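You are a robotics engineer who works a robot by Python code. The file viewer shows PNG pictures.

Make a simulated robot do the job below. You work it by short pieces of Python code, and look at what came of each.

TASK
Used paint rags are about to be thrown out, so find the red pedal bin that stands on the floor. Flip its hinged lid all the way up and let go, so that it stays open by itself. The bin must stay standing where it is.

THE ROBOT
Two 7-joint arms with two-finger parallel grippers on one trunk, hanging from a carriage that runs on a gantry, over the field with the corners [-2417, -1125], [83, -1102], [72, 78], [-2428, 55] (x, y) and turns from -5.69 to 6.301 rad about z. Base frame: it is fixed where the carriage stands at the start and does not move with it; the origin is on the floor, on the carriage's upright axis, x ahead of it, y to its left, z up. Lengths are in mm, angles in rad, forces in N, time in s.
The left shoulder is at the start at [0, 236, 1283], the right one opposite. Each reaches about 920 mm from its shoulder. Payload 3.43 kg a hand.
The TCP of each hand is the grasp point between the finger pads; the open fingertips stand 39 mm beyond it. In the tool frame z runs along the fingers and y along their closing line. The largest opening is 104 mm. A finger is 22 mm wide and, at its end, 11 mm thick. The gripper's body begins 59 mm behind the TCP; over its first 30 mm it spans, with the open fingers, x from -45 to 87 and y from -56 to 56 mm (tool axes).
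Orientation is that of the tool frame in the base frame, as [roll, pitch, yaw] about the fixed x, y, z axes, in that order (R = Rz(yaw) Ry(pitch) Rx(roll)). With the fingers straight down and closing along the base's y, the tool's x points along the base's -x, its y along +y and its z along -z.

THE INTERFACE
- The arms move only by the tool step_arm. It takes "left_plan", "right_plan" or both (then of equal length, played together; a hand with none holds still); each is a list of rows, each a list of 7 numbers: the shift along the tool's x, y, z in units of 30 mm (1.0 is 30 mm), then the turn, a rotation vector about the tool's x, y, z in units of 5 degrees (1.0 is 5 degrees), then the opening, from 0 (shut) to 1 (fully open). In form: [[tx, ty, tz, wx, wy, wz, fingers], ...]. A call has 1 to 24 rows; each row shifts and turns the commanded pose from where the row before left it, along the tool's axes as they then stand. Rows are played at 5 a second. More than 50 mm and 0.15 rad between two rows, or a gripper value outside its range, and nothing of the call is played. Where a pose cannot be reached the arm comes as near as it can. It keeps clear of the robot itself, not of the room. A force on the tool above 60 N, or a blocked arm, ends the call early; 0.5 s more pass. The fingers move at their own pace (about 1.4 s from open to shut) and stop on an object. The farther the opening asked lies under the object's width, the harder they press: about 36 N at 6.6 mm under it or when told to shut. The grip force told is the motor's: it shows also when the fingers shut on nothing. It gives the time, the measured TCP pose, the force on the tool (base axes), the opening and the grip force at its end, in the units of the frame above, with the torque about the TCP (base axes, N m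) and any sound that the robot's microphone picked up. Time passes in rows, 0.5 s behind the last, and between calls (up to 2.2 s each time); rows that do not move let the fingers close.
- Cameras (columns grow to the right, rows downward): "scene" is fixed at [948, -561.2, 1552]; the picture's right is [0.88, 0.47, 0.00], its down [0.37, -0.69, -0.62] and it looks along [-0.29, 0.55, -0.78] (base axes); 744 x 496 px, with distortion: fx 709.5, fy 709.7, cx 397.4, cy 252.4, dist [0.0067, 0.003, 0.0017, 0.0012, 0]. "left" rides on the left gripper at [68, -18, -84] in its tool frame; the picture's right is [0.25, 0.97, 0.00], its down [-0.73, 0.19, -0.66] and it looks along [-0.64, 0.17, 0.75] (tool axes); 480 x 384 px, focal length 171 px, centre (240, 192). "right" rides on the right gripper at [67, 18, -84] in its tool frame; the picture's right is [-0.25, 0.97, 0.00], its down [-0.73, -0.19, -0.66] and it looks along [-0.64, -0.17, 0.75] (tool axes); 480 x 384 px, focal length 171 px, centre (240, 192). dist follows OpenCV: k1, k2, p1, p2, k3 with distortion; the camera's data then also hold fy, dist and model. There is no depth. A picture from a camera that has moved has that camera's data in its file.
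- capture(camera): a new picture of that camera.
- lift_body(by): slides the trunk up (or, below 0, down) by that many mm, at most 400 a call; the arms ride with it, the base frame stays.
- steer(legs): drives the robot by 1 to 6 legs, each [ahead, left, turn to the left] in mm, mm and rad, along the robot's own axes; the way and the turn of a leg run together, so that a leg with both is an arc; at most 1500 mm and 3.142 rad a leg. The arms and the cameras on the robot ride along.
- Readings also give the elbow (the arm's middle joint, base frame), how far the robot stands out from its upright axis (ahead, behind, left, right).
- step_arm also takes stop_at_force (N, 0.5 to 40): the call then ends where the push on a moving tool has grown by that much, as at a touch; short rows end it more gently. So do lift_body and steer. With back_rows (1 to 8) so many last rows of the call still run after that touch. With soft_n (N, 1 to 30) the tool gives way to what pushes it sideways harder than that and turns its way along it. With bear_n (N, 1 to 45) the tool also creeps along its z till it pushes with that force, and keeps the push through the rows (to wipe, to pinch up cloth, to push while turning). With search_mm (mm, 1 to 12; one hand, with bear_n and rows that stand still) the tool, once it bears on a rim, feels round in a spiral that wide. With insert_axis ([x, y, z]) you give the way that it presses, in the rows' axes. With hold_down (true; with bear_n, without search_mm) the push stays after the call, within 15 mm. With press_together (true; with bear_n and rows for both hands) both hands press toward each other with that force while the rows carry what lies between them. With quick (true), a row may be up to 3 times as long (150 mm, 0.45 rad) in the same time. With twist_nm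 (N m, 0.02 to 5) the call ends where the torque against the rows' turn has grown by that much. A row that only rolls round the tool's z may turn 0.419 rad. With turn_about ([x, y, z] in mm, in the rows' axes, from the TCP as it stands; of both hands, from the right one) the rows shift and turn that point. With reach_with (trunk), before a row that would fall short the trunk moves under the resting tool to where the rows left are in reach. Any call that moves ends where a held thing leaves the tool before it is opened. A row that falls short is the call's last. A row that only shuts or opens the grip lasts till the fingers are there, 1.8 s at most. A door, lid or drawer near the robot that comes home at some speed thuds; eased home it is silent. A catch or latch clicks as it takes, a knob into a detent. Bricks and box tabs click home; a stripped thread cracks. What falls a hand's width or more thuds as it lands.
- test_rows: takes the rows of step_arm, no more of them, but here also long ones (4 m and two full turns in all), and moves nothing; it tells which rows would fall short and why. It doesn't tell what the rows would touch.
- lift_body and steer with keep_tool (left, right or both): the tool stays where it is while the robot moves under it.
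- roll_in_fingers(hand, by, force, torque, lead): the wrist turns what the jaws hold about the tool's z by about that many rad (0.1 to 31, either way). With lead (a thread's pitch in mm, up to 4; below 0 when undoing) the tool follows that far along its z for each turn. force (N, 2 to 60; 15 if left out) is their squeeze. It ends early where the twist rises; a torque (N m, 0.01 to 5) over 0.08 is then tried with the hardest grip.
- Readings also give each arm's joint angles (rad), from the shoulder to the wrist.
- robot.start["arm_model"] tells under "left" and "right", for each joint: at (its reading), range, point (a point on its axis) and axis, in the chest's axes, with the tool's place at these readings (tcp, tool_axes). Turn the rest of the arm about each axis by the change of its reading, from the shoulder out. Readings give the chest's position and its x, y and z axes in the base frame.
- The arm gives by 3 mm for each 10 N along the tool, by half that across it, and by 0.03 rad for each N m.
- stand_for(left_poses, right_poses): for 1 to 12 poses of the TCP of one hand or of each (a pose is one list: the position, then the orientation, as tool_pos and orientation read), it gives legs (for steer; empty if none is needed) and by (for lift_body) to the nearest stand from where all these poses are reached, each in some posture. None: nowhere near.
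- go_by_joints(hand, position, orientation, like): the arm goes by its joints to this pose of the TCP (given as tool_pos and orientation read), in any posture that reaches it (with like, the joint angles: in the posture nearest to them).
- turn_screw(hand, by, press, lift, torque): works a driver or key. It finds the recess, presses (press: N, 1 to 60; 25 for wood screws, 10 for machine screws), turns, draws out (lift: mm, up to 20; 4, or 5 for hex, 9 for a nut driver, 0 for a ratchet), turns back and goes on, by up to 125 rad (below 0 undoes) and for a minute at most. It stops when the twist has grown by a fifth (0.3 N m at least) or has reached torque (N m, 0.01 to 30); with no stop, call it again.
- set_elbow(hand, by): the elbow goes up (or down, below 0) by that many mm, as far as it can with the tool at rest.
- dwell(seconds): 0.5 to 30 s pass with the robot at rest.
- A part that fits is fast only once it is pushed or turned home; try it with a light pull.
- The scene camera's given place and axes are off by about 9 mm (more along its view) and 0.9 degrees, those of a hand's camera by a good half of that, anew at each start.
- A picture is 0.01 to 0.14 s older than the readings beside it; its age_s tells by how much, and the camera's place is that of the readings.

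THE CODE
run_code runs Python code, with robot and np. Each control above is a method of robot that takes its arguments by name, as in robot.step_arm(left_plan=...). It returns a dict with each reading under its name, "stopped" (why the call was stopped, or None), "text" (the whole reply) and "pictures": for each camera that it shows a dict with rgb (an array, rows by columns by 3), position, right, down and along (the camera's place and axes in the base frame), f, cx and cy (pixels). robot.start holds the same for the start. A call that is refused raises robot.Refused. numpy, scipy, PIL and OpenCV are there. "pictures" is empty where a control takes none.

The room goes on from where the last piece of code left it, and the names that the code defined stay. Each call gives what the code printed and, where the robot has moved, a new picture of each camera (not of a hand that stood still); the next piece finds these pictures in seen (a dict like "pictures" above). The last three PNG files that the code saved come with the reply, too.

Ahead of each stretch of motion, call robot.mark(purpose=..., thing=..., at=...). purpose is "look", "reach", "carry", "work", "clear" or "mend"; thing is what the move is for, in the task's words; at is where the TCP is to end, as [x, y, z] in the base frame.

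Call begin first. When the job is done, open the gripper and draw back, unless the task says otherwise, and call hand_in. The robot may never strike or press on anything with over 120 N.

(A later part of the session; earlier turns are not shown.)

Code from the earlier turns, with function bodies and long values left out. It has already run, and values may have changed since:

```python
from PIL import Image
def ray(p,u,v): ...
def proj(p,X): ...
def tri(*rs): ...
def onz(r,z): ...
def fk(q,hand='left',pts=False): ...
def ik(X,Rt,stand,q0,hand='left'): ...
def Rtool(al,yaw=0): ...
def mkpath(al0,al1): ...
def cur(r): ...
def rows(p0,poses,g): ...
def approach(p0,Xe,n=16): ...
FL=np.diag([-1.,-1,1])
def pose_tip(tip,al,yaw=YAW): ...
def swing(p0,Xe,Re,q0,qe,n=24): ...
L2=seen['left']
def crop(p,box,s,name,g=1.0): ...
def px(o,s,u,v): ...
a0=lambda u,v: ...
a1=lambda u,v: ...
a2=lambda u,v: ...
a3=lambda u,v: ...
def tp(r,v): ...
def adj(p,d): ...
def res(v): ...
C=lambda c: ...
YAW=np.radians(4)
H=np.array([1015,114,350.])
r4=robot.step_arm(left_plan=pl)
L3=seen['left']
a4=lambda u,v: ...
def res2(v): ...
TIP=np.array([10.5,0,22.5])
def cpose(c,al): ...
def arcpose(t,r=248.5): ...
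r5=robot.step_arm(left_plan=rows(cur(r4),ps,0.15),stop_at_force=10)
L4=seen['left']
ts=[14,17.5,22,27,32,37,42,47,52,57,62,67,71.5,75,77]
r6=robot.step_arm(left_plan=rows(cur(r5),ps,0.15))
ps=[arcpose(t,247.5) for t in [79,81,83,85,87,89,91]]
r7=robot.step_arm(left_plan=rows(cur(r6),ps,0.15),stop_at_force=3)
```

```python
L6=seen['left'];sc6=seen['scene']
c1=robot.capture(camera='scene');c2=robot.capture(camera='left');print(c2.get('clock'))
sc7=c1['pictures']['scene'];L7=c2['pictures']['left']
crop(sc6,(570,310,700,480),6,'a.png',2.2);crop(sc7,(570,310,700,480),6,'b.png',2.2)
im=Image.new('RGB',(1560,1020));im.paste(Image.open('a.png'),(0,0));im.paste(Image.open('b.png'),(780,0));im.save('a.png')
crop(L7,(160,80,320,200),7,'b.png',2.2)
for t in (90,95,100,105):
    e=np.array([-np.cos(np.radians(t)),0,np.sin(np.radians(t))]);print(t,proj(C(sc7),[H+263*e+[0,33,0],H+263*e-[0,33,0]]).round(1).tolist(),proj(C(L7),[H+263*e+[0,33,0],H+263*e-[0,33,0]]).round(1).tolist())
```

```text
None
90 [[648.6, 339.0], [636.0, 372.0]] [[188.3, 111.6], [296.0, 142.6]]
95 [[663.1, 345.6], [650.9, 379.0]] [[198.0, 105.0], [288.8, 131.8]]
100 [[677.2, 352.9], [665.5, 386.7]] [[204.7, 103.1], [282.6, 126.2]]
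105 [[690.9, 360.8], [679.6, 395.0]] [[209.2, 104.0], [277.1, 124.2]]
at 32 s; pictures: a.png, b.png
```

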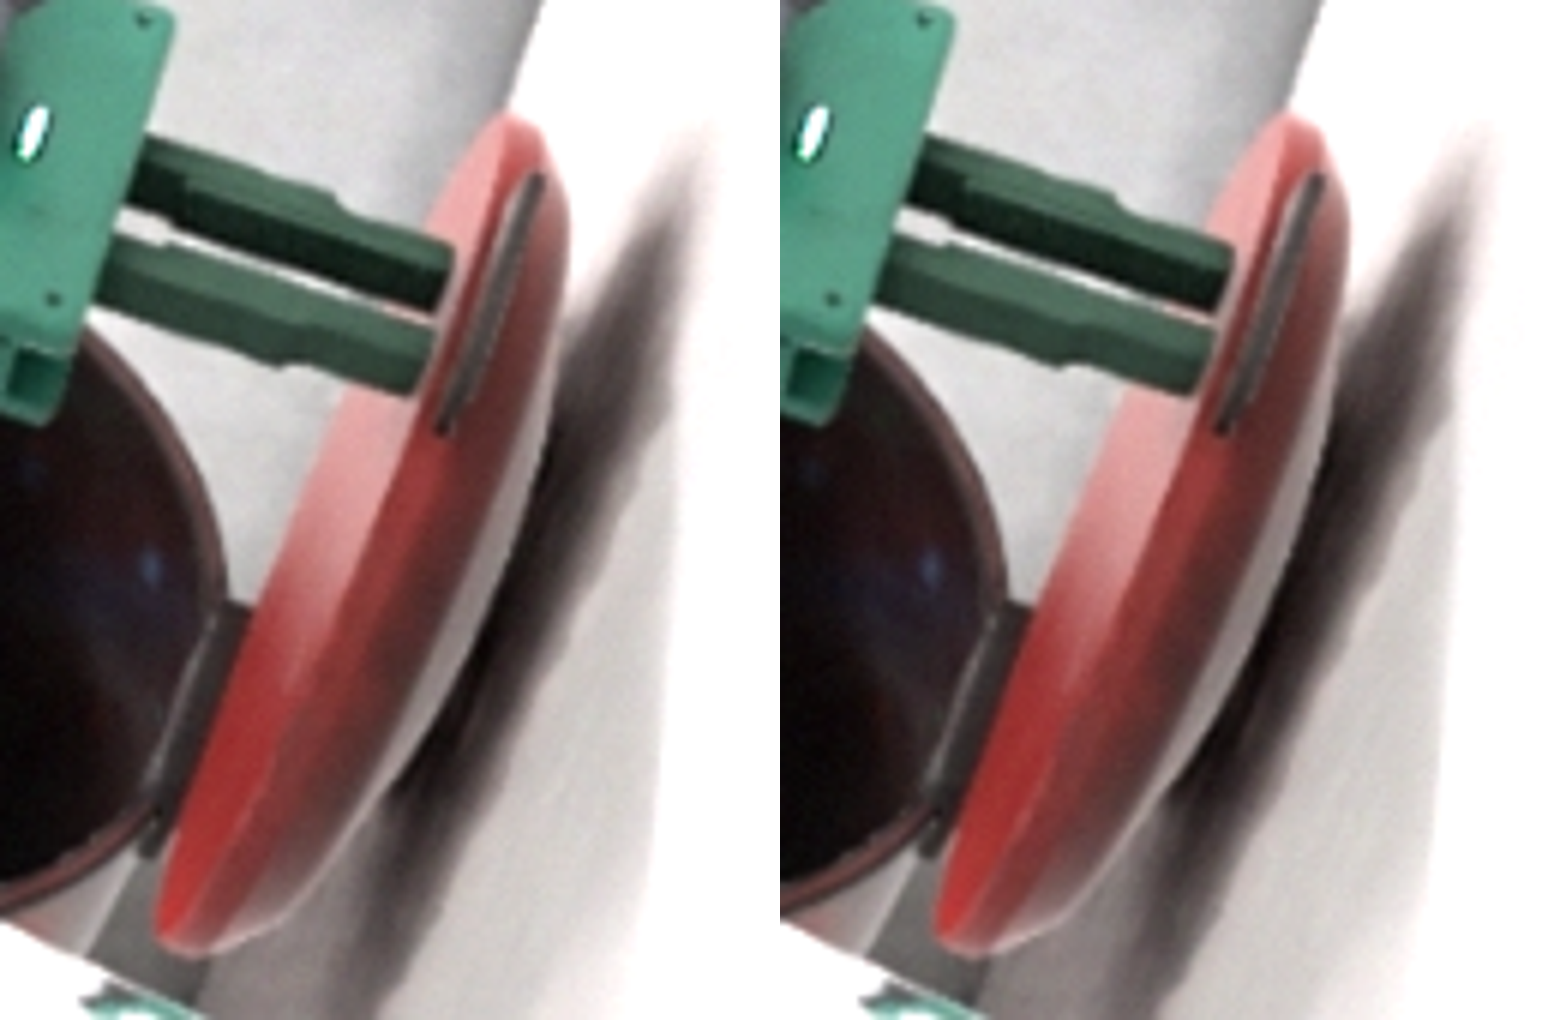

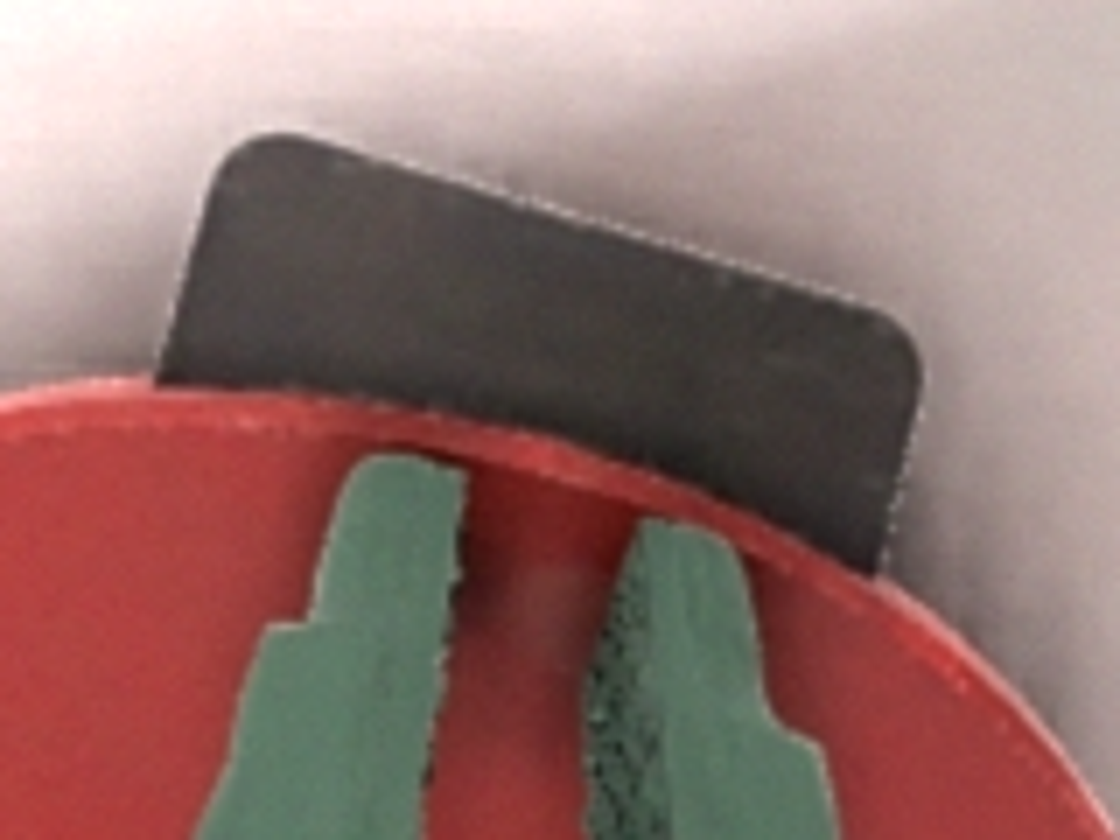

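```python
ps=[arcpose(t,247.5) for t in np.arange(91.6,99.7,0.4)]
robot.mark(purpose='work',thing='lid of the red pedal bin',at=[float(x) for x in ps[-1][0]])
r8=robot.step_arm(left_plan=rows(cur(r7),ps,0.15),stop_at_force=2.0);print(r8['stopped']);print(r8['text'])
```

```text
stopped in row 9 (left hand): the force on the tool changed by as much as was asked; the commanded pose now lies on the row's line, as far along as the tool got
clock: 34.6
left_tool_pos: [1009.3, 111.2, 586.0]
left_orientation: [-0.059, -1.517, -3.013]
left_contact_force: [-0.6, 0.6, -0.2]
left_ft_torque: [-0.04, -0.02, 0.01]
left_finger_gap: 16.1
left_gripper_force: 0.0
left_joint angles: [0.997, 0.471, -0.063, 0.883, 0.408, 0.44, 2.529]
left_elbow: [449.9, 138.9, 714.1]
right_tool_pos: [109.1, -345.7, 510.7]
right_orientation: [3.14, 0.001, 2.029]
right_contact_force: [-0.4, -0.9, 0.0]
right_ft_torque: [0.0, -0.02, 0.01]
right_finger_gap: 104.0
right_gripper_force: 0.0
right_joint angles: [-0.257, -0.253, 0.374, 1.67, 2.335, 2.248, 2.592]
right_elbow: [-136.6, -61.3, 681.3]
left joints allow a turn about the tool's z of: [5.585, -0.349]
trunk travel left (down, up): [-6.0, 634.0]
robot x, y, heading: [64.7, 55.9, -1.11]
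stands out: [440.0, 114.0, 903.0, 323.0]
chest position: [63.9, 56.2, 992.8]
chest axes: [[0.4417, -0.8972, -0.0001], [0.8972, 0.4417, -0.0001], [0.0002, 0.0, 1.0]]
stopped in row 9 (left hand): the force on the tool changed by as much as was asked; the commanded pose now lies on the row's line, as far along as the tool got
at 35 s; pictures: scene, left
```

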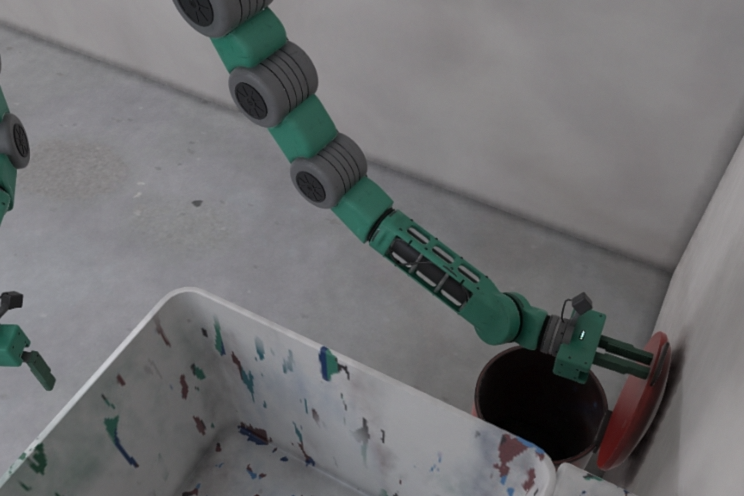

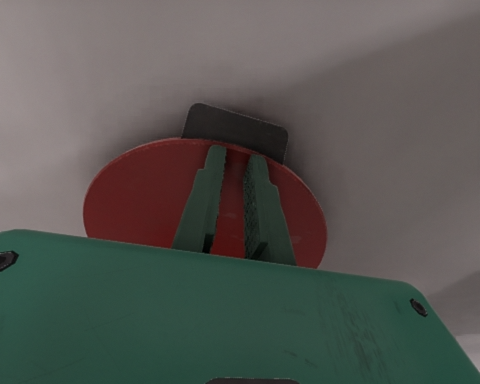

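```python
L8=seen['left'];sc8=seen['scene']
d=robot.dwell(seconds=1.5);print(d['left_contact_force'],d['left_ft_torque'],d['left_tool_pos'])
sc9=robot.capture(camera='scene')['pictures']['scene']
crop(sc7,(570,310,700,480),6,'a.png',2.0);crop(sc9,(570,310,700,480),6,'b.png',2.0)
im=Image.new('RGB',(1560,1020));im.paste(Image.open('a.png'),(0,0));im.paste(Image.open('b.png'),(780,0));im.save('a.png')
crop(sc7,(460,330,630,480),4,'c.png',2.0);crop(sc9,(460,330,630,480),4,'b.png',2.0)
im=Image.new('RGB',(1360,600));im.paste(Image.open('c.png'),(0,0));im.paste(Image.open('b.png'),(680,0));im.save('b.png')
print('wall',[onz(ray(C(c),*u),0) for c,u in [(L3,(20,98)),(L3,(150,136)),(L3,(310,181)),(L4,(20,142)),(L4,(130,168))]])
# dome height from closed-lid silhouettes
for c,u in [(L2,a2(640,138))]:
    o,dd=ray(C(c),*u);print([(o+dd*(x-o[0])/dd[0]).round() for x in (893,940,990)])
```

```text
[-1.0, -0.3, -0.3] [-0.03, 0.02, -0.02] [1009.4, 111.2, 586.1]
wall [array([1067.6,  749.2,    0. ]), array([1062.4,  372.6,    0. ]), array([1063.4, -193.4,    0. ]), array([1062.1,  745.4,    0. ]), array([1066.4,  421.8,    0. ])]
[array([893., 135., 409.]), array([940., 136., 391.]), array([990., 136., 371.])]
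at 36 s; pictures: scene, a.png, c.png, b.png
```

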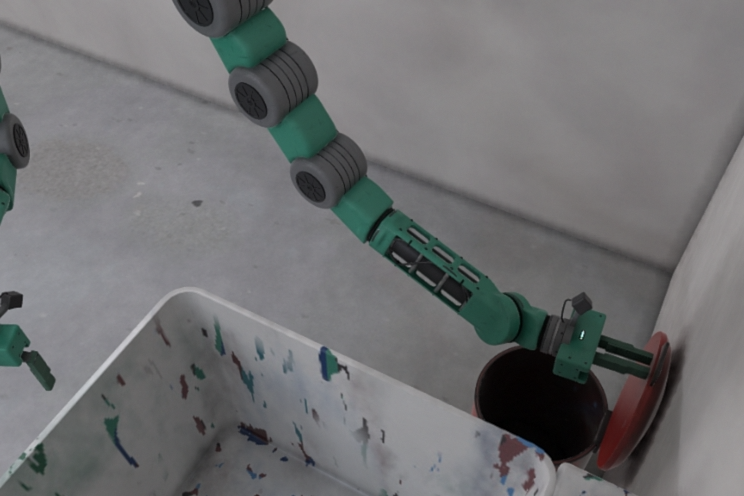

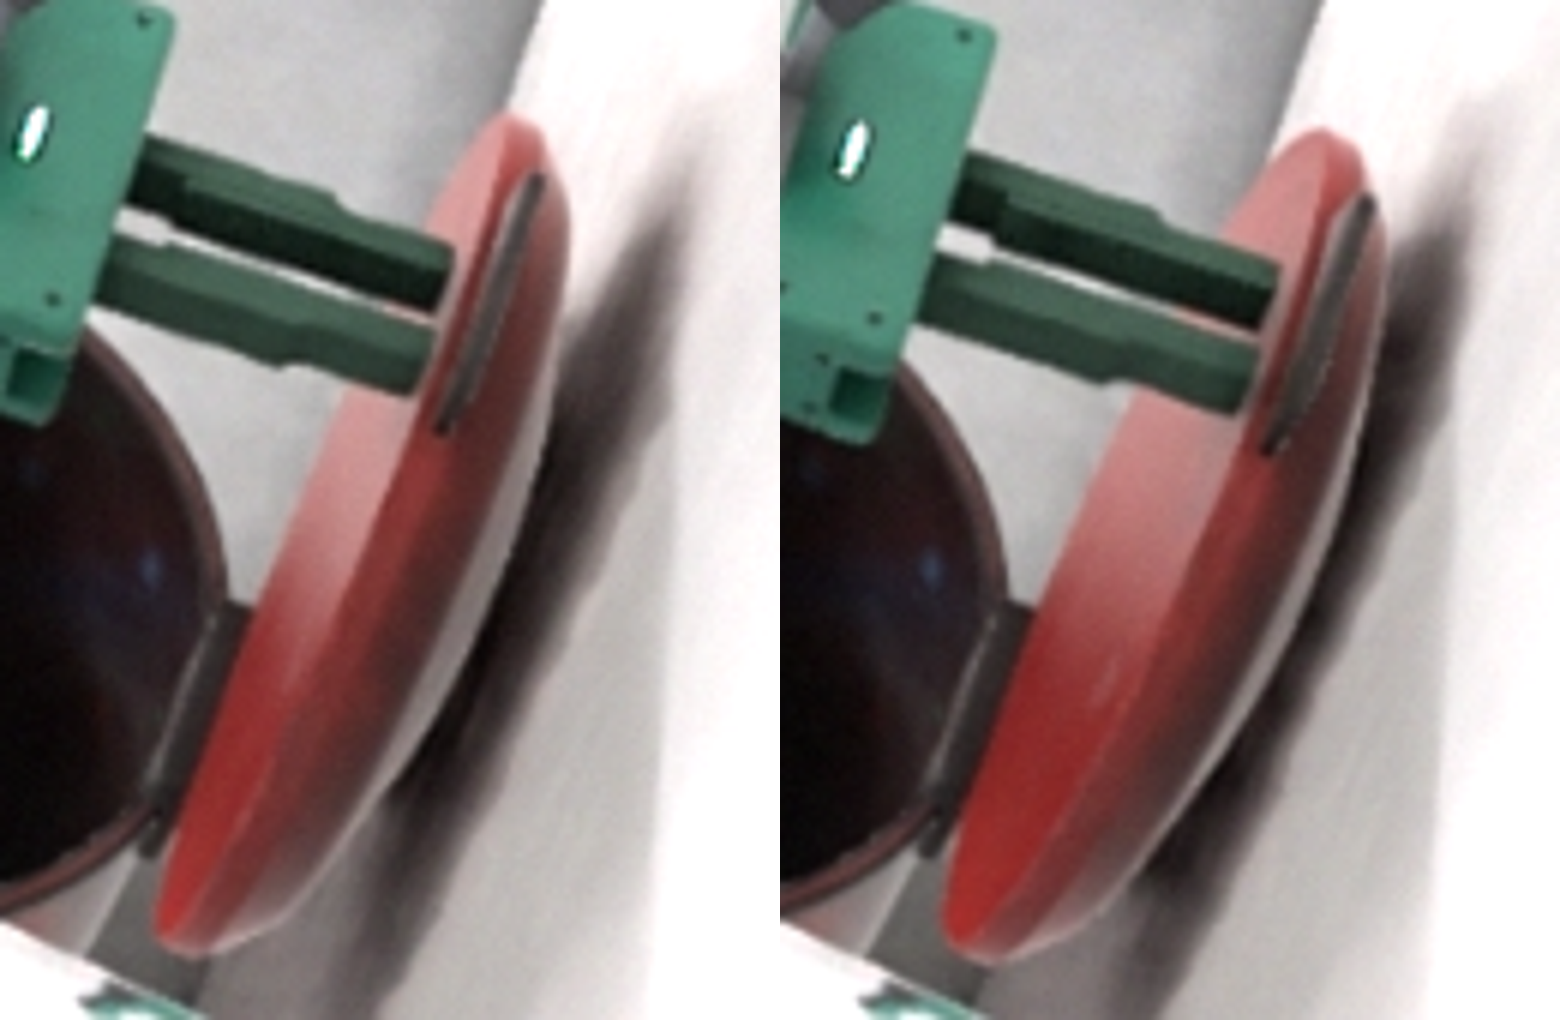

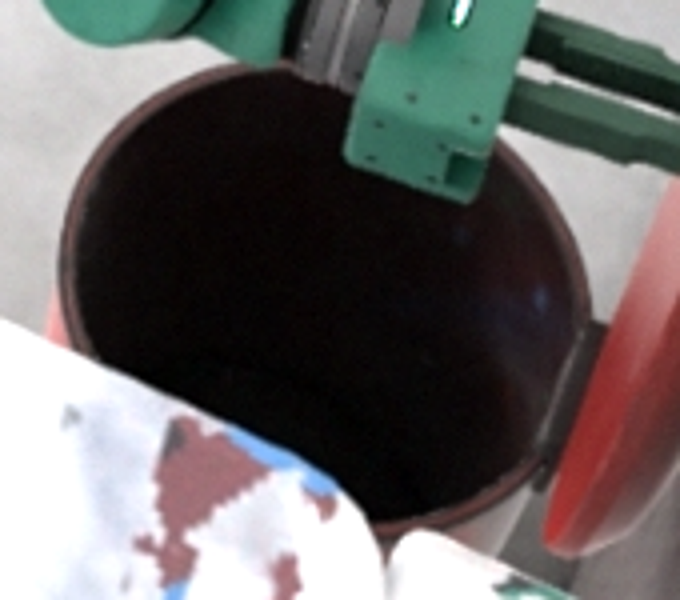

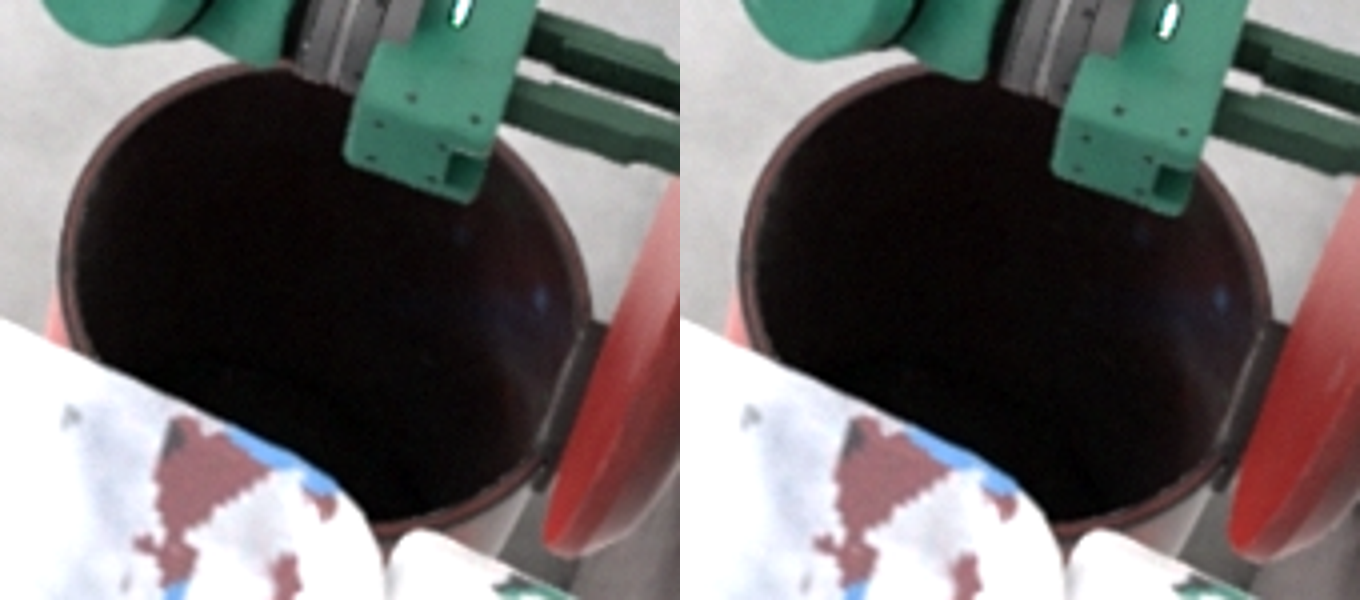

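```python
p=cur(r8);XE=np.array([715,115,620.]);n=12;ps=[]
for i in range(1,n+1):
    u=i/n;s=3*u*u-2*u**3
    ps.append((p[0]+(XE-p[0])*np.array([s,s,s*s]),p[1]))
pl=rows(p,ps,[0.15]*4+[0.3,0.45,0.6,0.75,0.9,1,1,1])
t=robot.test_rows(left_plan=pl)['text'];print(t);assert 'every row' in t
robot.mark(purpose='clear',thing='lid of the red pedal bin',at=[float(x) for x in XE])
r9=robot.step_arm(left_plan=pl);print(r9['text'])
A=robot.capture(camera='scene')['pictures']['scene']
print(robot.dwell(seconds=3)['clock'])
B=robot.capture(camera='scene')['pictures']['scene']
im=Image.new('RGB',(1560,680))
for i,c in enumerate([sc9,A,B]):
    a=np.clip(np.array(c['rgb']).astype(float)*1.8,0,255).astype(np.uint8)
    im.paste(Image.fromarray(a).crop((570,310,700,480)).resize((520,680),Image.BICUBIC),(520*i,0))
im.save('a.png')
```

```text
every row is in reach
clock: 38.9
left_tool_pos: [715.4, 116.1, 620.6]
left_orientation: [-0.04, -1.517, -3.027]
left_contact_force: [0.3, 0.3, 0.0]
left_ft_torque: [0.0, 0.02, 0.01]
left_finger_gap: 103.7
left_gripper_force: 0.0
left_joint angles: [0.859, -0.635, 0.182, 1.878, 0.92, 0.447, 2.007]
left_elbow: [145.4, 191.8, 700.3]
right_tool_pos: [109.2, -345.6, 510.7]
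right_orientation: [3.14, 0.001, 2.029]
right_contact_force: [0.3, -0.1, -0.2]
right_ft_torque: [-0.01, -0.01, 0.02]
right_finger_gap: 104.0
right_gripper_force: 0.1
right_joint angles: [-0.257, -0.253, 0.374, 1.67, 2.335, 2.248, 2.592]
right_elbow: [-136.6, -61.3, 681.3]
left joints allow a turn about the tool's z of: [5.236, -1.047]
trunk travel left (down, up): [-6.0, 634.0]
robot x, y, heading: [64.6, 55.9, -1.11]
stands out: [440.0, 160.0, 672.0, 323.0]
chest position: [64.0, 56.3, 992.8]
chest axes: [[0.4417, -0.8972, -0.0001], [0.8972, 0.4417, -0.0001], [0.0001, -0.0001, 1.0]]
41.9
at 42 s; pictures: scene, left, a.png
```

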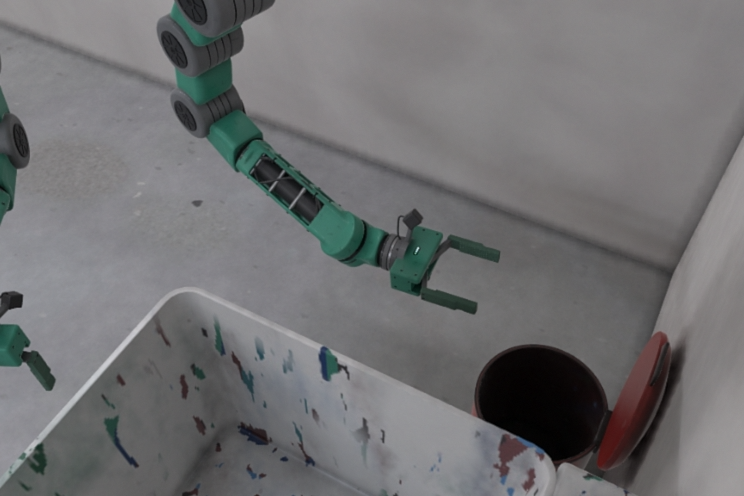

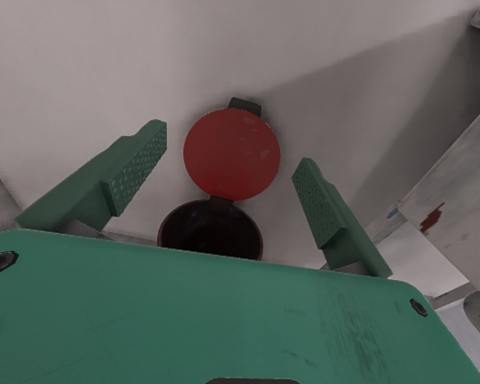

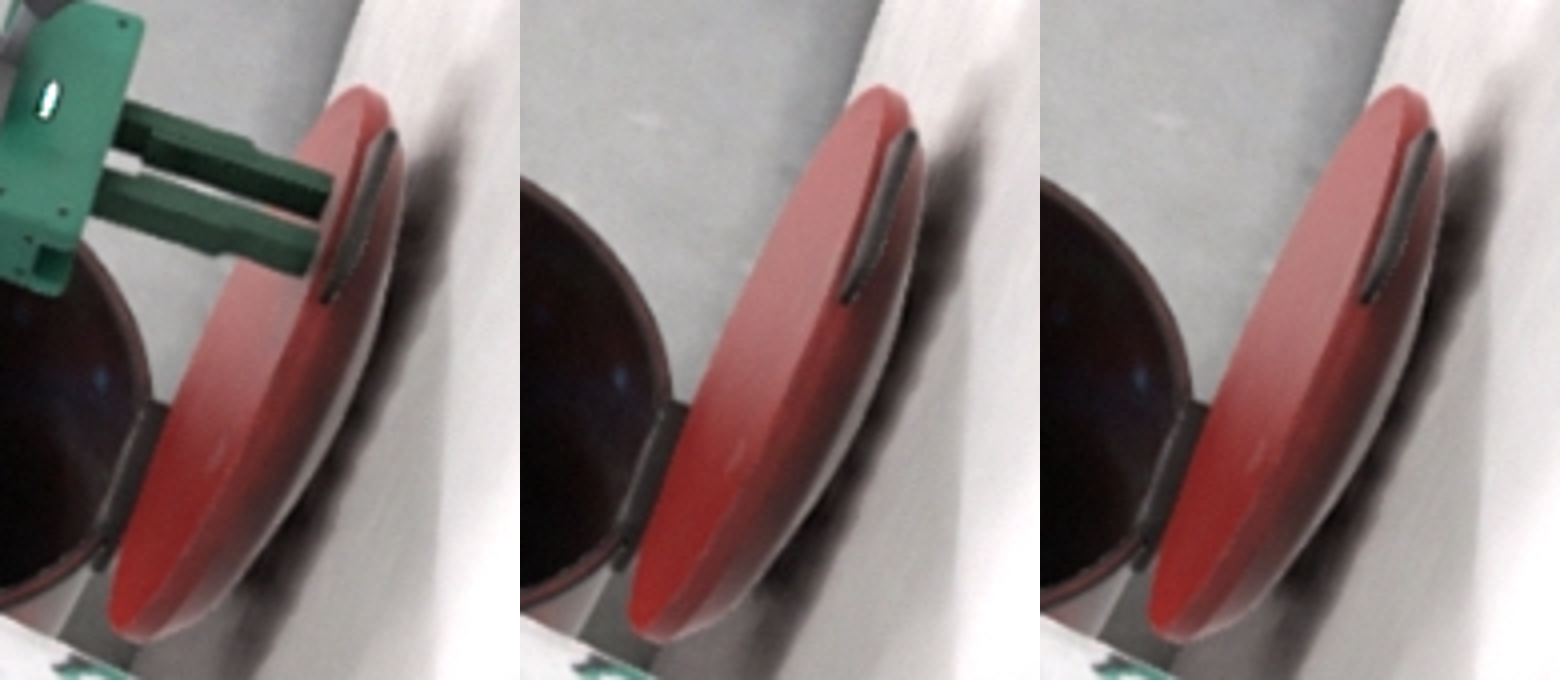

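Request:
hand_in()

```text
Handed in.
```

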